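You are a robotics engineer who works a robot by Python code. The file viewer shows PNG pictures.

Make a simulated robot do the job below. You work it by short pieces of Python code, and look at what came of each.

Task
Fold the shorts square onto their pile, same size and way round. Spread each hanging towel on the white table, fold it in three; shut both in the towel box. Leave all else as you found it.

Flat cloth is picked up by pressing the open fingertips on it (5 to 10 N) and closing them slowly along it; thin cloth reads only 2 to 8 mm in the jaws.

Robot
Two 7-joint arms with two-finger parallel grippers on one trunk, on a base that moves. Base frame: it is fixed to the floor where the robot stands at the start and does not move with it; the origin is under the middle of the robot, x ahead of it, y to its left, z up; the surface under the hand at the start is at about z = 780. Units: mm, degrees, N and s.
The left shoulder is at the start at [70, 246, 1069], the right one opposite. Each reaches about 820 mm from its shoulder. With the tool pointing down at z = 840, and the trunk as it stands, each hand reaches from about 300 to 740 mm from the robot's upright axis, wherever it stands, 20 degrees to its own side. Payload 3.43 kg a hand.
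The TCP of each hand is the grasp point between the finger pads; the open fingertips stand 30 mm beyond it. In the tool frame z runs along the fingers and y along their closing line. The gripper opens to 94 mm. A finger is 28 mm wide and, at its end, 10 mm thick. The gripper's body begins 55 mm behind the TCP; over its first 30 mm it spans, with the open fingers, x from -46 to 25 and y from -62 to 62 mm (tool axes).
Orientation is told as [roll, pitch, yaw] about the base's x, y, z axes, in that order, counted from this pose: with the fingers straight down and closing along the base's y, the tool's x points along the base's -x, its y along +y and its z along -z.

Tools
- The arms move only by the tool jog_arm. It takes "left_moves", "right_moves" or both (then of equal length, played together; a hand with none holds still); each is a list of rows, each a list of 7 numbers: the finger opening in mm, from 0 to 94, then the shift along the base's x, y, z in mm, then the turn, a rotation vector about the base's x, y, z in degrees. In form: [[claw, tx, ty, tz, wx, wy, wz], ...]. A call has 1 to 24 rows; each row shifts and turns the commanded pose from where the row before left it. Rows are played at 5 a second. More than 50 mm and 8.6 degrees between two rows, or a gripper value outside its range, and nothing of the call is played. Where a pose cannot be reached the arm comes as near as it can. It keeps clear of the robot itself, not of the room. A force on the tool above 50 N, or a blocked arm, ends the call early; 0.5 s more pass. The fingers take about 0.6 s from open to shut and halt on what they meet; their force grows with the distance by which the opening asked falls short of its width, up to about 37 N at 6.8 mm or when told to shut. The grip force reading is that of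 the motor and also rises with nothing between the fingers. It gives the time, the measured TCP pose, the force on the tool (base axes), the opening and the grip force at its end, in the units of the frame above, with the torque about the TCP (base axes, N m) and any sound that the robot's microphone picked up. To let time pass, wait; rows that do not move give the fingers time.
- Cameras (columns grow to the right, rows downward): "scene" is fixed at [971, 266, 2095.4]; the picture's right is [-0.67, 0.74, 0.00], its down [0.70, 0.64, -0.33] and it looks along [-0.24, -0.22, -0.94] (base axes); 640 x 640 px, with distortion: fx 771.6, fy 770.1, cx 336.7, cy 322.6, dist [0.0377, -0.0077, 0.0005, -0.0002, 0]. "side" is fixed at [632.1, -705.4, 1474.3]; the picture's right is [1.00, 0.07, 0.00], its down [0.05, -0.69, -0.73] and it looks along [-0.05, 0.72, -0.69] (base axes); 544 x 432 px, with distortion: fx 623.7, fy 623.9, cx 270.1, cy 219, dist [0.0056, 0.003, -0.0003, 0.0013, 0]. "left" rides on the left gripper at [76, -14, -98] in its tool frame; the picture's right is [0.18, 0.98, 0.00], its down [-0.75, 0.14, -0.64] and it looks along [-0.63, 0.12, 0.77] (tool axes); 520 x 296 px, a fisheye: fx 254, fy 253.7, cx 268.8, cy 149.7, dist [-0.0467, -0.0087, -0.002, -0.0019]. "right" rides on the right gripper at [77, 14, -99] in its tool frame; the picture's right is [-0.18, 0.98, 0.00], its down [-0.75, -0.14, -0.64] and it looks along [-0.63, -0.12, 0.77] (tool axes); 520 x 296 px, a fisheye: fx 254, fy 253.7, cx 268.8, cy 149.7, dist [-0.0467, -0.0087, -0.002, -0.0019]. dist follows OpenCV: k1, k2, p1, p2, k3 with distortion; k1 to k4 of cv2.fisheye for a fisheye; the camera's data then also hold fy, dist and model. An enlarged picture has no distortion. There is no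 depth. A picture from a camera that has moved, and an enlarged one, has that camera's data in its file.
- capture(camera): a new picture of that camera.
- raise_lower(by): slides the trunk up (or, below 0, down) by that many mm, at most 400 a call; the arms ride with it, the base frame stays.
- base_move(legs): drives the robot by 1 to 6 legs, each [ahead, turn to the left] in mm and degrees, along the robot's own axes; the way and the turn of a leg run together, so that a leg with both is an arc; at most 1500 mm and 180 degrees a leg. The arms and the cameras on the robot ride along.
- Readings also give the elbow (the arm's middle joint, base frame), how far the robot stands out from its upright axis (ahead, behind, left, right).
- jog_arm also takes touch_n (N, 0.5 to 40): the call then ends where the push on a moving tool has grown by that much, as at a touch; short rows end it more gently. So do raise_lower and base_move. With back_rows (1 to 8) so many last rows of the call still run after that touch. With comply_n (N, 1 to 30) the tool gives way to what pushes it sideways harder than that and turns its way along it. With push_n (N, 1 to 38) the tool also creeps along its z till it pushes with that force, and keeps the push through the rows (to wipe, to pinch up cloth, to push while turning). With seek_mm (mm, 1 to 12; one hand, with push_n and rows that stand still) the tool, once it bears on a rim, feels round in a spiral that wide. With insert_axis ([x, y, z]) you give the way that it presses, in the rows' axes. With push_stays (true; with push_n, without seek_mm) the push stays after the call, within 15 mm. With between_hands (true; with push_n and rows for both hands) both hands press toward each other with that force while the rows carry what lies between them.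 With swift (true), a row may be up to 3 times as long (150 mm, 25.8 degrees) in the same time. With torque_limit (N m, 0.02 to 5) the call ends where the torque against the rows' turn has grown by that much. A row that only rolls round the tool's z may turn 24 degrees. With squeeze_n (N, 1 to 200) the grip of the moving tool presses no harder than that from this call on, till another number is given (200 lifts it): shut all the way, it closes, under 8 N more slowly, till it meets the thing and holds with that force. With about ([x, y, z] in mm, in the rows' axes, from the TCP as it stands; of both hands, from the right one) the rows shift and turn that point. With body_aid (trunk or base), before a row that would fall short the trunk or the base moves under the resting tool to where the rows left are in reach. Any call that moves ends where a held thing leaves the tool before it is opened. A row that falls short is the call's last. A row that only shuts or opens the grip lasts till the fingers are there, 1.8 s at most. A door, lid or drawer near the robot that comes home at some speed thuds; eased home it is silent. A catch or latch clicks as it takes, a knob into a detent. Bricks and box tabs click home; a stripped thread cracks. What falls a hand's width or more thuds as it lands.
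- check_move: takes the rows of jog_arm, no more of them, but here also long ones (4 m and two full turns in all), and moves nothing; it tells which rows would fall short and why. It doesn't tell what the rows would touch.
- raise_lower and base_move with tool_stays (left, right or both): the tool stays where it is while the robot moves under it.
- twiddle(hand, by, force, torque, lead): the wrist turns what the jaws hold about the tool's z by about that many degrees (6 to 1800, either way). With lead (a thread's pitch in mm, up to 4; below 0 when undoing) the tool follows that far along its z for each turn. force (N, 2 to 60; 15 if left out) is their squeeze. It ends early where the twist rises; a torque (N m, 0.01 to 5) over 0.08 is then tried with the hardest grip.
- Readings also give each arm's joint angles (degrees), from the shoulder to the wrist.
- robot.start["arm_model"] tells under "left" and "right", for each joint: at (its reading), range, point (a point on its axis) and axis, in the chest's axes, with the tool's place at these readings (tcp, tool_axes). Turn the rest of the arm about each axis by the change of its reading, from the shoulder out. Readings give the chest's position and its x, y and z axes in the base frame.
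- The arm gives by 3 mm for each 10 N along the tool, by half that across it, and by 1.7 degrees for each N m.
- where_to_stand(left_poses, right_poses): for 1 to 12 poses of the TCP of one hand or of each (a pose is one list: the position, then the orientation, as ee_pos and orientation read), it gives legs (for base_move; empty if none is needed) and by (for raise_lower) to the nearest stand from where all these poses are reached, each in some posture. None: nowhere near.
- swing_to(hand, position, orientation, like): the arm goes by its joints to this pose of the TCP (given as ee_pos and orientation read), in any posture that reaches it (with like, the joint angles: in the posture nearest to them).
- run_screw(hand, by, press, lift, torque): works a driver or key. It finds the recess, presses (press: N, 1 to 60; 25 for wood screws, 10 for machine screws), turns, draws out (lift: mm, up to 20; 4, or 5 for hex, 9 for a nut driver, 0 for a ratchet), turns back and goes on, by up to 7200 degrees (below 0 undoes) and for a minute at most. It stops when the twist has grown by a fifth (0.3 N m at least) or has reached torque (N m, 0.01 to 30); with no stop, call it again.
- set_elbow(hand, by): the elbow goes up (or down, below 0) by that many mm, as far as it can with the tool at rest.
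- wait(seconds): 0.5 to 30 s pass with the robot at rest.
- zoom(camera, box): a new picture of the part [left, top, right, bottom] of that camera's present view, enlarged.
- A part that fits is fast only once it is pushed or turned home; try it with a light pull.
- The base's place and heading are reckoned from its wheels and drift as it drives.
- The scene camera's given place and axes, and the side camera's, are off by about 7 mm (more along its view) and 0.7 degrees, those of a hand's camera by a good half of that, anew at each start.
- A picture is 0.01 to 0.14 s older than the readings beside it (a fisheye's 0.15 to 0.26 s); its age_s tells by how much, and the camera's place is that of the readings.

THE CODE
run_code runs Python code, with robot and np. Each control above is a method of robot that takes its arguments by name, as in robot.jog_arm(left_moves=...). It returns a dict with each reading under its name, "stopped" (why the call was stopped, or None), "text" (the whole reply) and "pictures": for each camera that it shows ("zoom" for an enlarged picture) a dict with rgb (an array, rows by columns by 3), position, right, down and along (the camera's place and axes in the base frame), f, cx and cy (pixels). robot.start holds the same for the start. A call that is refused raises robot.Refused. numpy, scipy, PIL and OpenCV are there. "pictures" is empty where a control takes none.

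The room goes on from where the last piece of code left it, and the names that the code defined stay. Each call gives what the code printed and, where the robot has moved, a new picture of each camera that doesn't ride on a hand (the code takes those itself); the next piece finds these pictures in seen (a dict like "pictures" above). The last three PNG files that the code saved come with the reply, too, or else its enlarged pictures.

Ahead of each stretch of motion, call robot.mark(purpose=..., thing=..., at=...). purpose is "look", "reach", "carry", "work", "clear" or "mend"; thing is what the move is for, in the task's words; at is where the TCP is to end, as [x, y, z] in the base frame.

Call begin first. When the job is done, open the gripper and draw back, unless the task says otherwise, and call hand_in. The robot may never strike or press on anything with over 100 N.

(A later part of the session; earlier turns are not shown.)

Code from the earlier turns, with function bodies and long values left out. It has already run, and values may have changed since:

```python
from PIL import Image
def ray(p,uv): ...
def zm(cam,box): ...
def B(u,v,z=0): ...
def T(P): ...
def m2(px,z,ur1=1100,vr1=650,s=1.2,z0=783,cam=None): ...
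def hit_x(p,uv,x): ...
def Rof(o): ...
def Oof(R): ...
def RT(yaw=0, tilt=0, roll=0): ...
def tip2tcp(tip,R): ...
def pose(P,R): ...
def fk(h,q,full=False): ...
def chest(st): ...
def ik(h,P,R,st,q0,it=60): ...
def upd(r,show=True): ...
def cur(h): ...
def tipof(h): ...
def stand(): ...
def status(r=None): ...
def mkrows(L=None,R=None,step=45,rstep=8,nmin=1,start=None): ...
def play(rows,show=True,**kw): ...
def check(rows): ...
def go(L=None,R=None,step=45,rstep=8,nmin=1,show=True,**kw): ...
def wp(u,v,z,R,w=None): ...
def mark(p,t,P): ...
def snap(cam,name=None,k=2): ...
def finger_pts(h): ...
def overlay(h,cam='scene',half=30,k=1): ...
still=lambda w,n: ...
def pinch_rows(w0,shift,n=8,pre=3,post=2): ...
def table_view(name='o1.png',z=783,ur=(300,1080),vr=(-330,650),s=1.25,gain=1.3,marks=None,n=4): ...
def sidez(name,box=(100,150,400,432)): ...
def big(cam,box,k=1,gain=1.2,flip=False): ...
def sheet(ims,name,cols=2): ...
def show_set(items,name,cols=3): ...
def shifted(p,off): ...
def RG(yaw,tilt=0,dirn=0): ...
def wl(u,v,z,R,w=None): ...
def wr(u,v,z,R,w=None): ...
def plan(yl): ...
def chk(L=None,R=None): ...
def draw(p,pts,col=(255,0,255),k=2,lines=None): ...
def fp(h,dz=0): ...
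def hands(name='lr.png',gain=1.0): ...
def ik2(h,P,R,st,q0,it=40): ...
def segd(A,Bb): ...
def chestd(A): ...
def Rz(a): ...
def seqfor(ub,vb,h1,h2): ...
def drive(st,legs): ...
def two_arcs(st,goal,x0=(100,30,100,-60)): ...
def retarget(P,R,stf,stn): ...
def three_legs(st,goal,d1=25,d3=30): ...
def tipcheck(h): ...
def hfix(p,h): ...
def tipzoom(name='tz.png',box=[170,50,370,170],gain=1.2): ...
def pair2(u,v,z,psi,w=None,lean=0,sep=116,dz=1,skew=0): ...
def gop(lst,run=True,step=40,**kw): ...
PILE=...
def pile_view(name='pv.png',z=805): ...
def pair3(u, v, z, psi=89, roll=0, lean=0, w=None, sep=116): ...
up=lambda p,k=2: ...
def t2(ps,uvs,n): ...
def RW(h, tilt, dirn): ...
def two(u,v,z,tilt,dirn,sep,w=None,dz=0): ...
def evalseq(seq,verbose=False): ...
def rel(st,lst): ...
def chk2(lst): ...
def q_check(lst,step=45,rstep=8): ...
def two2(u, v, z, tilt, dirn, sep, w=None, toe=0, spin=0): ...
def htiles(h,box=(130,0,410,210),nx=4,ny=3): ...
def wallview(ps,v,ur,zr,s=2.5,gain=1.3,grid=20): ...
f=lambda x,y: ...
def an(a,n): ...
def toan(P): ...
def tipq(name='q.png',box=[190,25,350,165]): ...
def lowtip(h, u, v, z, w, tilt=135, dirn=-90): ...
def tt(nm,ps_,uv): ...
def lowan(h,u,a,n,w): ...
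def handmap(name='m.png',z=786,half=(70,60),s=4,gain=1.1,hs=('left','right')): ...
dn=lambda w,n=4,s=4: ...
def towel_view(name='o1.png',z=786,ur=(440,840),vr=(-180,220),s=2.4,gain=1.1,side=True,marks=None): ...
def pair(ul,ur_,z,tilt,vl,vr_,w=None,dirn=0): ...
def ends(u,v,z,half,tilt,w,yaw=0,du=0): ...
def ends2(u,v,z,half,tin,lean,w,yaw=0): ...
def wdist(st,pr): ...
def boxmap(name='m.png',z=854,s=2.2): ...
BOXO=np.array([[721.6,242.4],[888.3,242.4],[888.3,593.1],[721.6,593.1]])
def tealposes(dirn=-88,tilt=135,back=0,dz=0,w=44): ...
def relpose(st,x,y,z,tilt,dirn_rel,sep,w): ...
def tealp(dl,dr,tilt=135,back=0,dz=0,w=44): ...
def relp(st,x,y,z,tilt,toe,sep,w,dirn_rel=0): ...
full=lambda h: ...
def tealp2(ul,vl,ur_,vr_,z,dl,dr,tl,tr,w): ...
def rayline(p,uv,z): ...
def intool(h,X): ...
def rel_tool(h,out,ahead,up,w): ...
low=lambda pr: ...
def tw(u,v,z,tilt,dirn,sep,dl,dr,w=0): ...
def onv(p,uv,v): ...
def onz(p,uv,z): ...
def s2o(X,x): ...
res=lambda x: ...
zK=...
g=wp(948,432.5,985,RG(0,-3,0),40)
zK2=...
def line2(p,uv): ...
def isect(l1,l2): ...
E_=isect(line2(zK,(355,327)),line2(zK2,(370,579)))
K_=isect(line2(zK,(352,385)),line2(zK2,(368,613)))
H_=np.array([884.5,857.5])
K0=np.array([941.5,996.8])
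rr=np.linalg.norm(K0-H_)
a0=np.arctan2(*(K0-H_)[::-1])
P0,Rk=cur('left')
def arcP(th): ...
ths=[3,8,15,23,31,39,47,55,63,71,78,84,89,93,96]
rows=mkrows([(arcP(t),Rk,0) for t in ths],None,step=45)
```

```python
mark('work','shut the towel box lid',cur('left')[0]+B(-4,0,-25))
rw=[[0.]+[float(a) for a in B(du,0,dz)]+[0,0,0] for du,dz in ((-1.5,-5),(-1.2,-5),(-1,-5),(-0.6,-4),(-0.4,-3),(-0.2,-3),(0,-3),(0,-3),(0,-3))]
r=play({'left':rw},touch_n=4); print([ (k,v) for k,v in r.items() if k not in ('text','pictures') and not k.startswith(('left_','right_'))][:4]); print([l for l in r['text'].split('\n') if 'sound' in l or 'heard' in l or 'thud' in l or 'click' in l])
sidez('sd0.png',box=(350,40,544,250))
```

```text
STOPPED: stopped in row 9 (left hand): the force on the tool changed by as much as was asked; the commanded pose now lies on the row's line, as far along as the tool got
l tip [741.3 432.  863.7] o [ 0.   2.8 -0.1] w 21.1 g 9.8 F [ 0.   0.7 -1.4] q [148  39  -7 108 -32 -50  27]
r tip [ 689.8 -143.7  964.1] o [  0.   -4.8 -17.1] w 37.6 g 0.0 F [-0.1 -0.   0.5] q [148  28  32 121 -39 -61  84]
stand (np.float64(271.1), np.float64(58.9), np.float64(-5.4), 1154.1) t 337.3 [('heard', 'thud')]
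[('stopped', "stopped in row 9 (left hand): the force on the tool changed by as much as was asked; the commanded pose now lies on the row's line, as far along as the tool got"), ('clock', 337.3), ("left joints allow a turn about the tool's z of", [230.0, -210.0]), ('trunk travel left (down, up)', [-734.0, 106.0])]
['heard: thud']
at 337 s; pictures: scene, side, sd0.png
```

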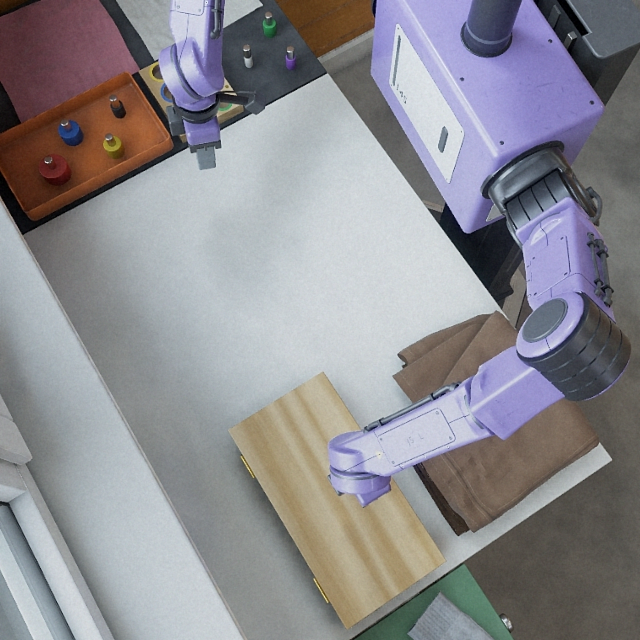

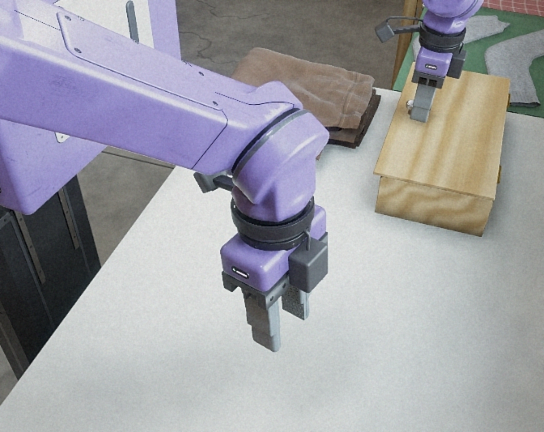

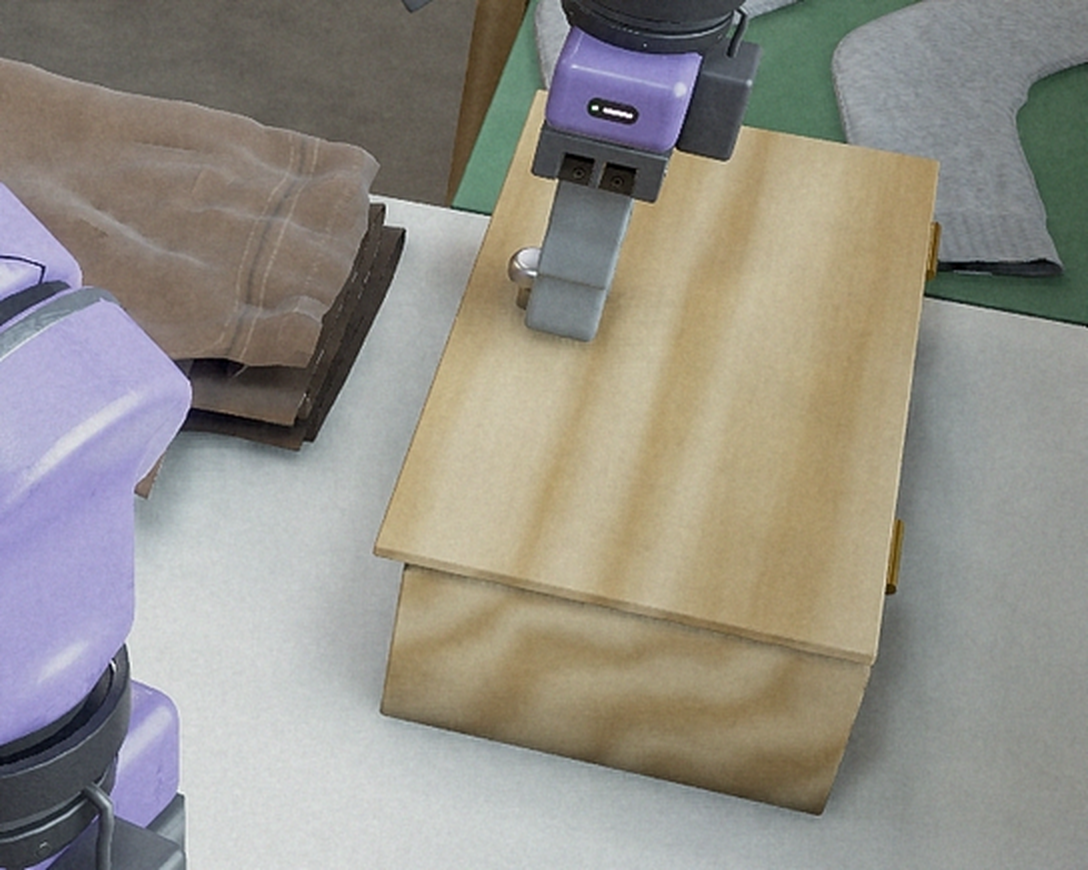

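```python
P,Rk=cur('left'); end=wp(700,270,975,RG(0,3,0),60)
mark('clear','towel box',end[0])
rows=mkrows([(P+B(0,0,2),Rk,42),(P+B(-3,0,45),Rk,52),end],None,step=40)
rows['left']=[[36.,0,0,0,0,0,0]]+rows['left']
if 'every row' in check(rows):
    r=play(rows,squeeze_n=200)
    t=table_view('o1.png',z=820,ur=(330,1000),vr=(-520,680),s=1.2,gain=1.15,marks=[PILE,BOXO]); sidez('sd0.png',box=(180,20,544,260)); pl,pr=hands()
```

```text
9 rows: every row is in reach
l tip [699.9 270.4 973.6] o [ 0.1 -2.8  0. ] w 61.0 g 0.0 F [0.  0.9 0. ] q [167  21   7 128 -22 -50  46]
r tip [ 689.9 -143.3  964.2] o [  0.   -4.8 -17.1] w 37.6 g 0.1 F [ 0.1 -0.5  0.5] q [148  28  32 121 -39 -61  84]
stand (np.float64(271.1), np.float64(59.2), np.float64(-5.4), 1154.7) t 340.1 []
at 340 s; pictures: scene, side, o1.png, sd0.png, lr.png
```

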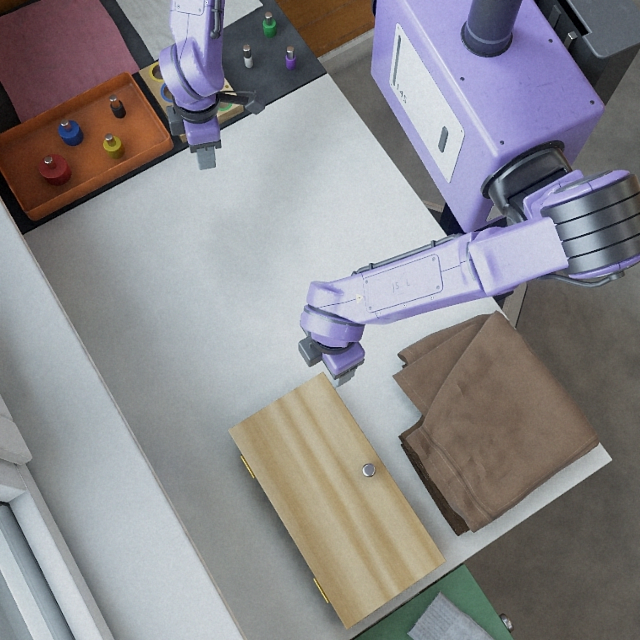

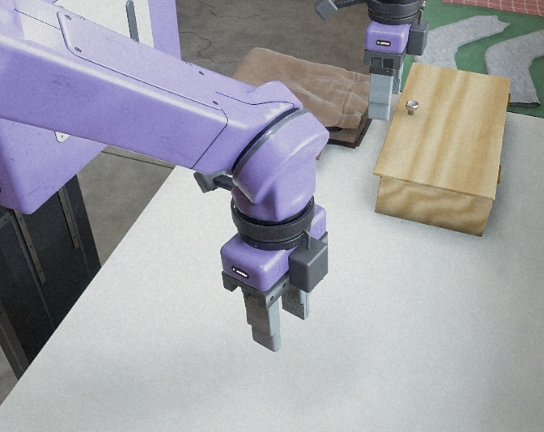

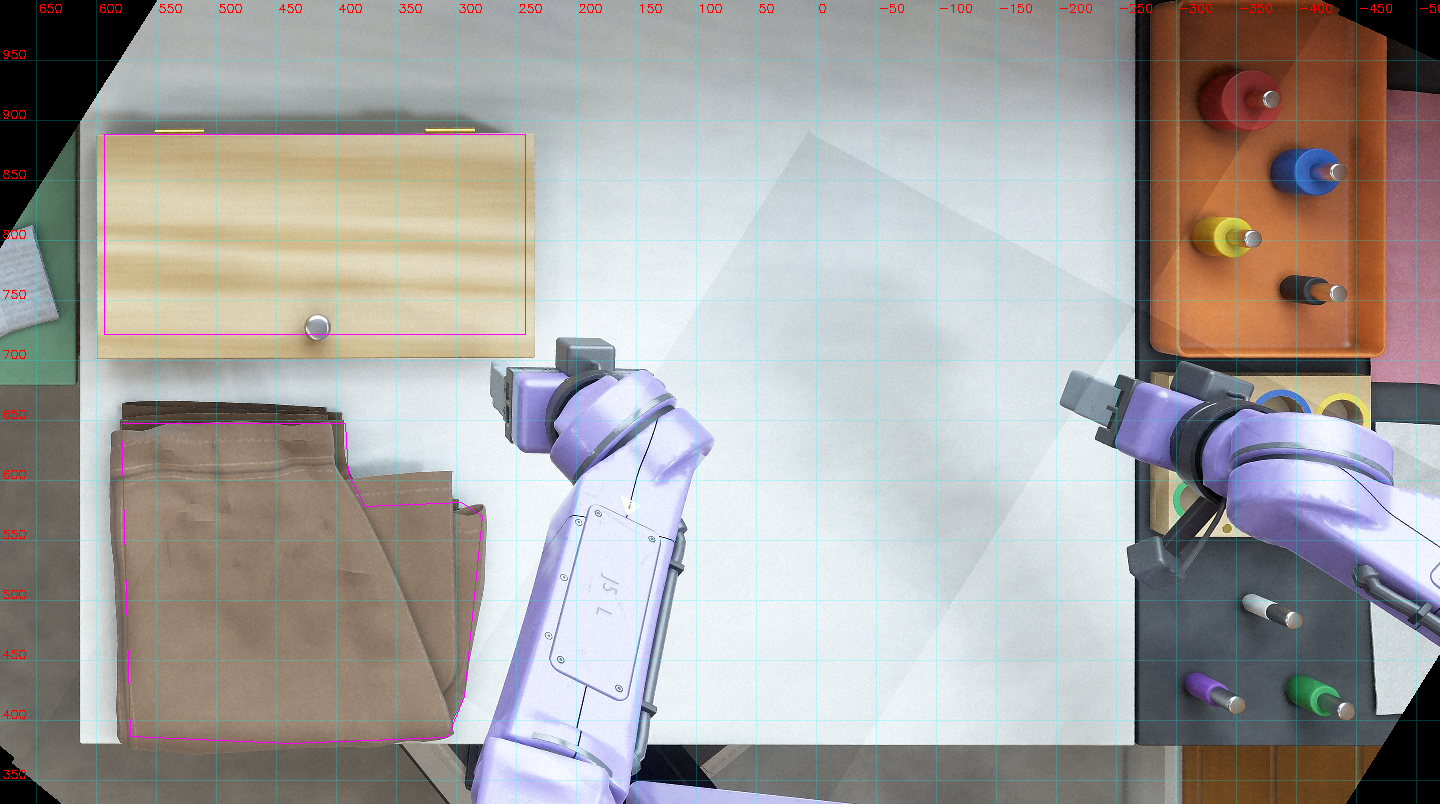

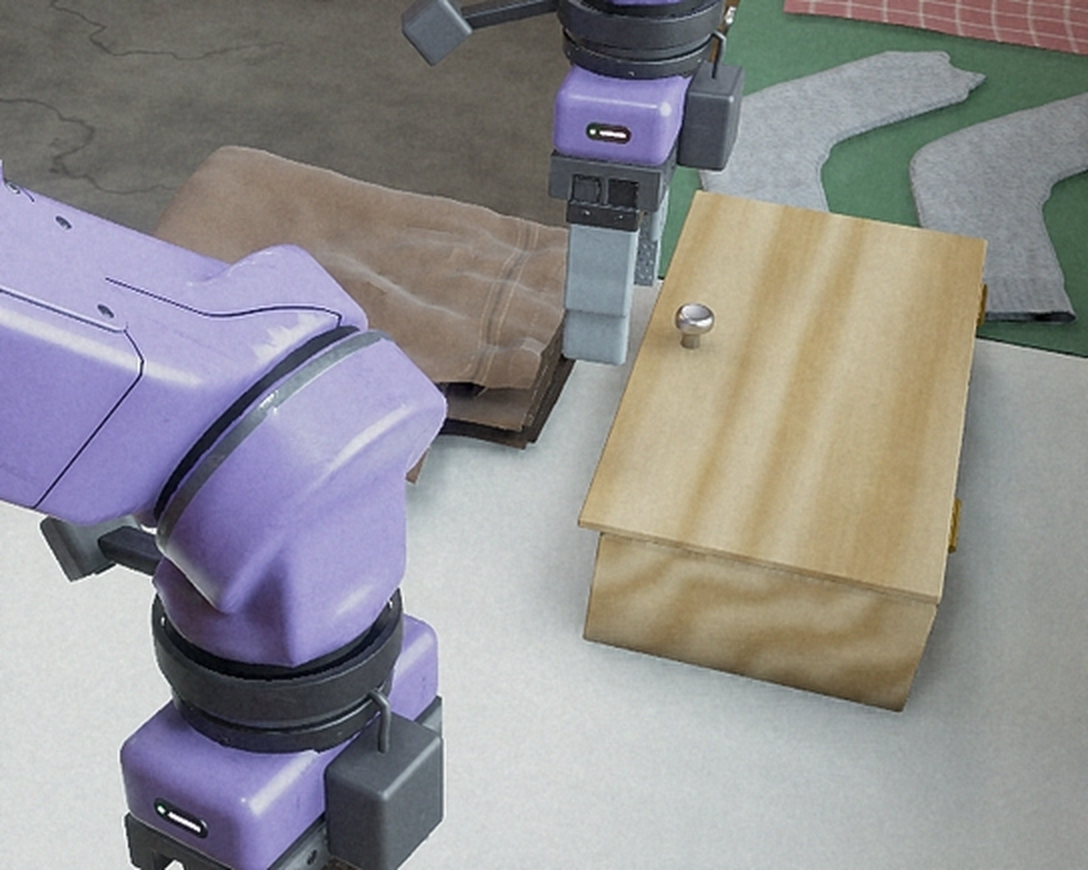

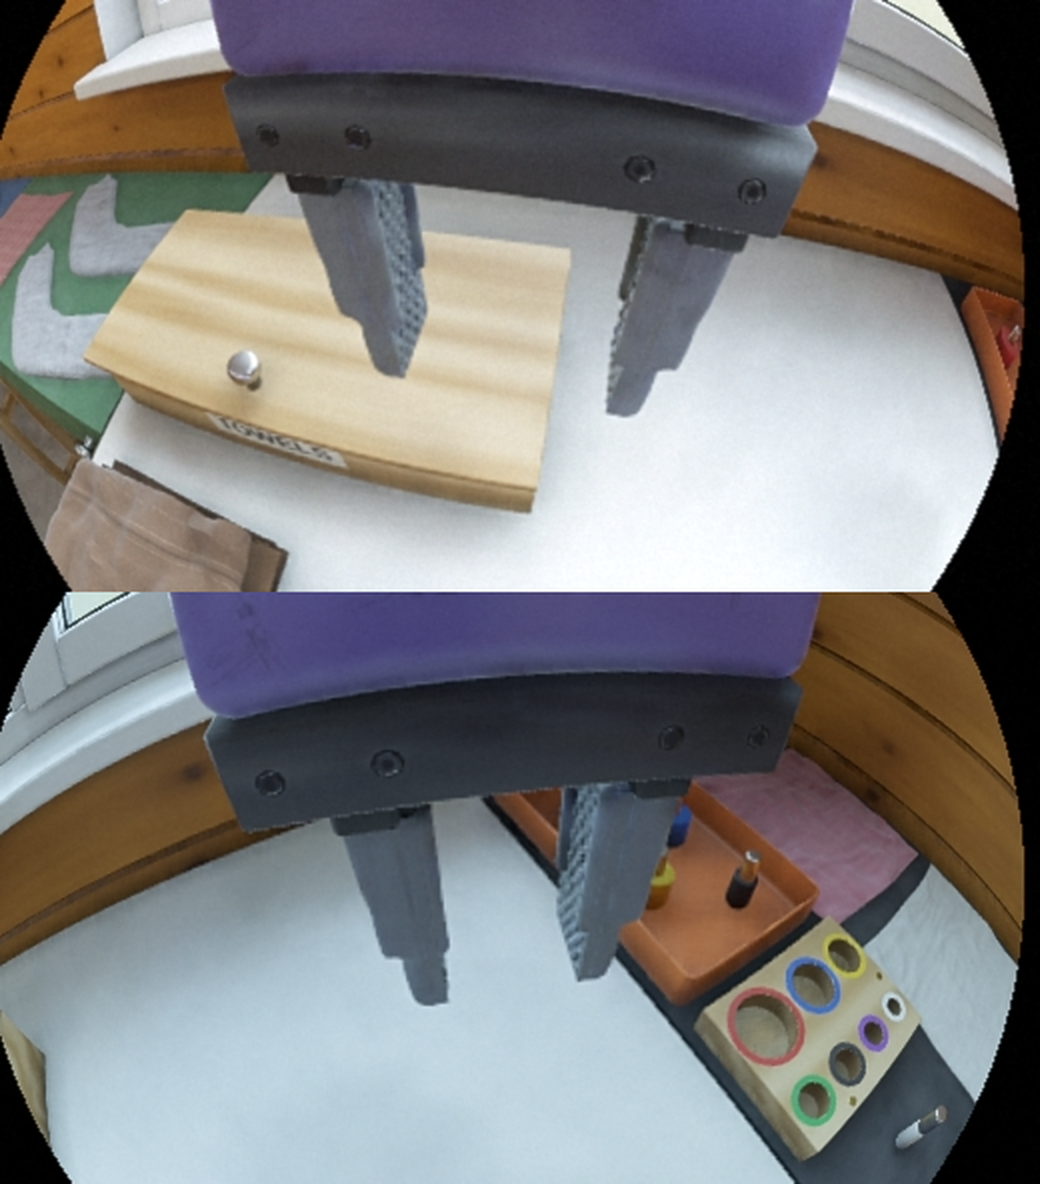

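Request:
hand_in()

```text
Handed in.
```

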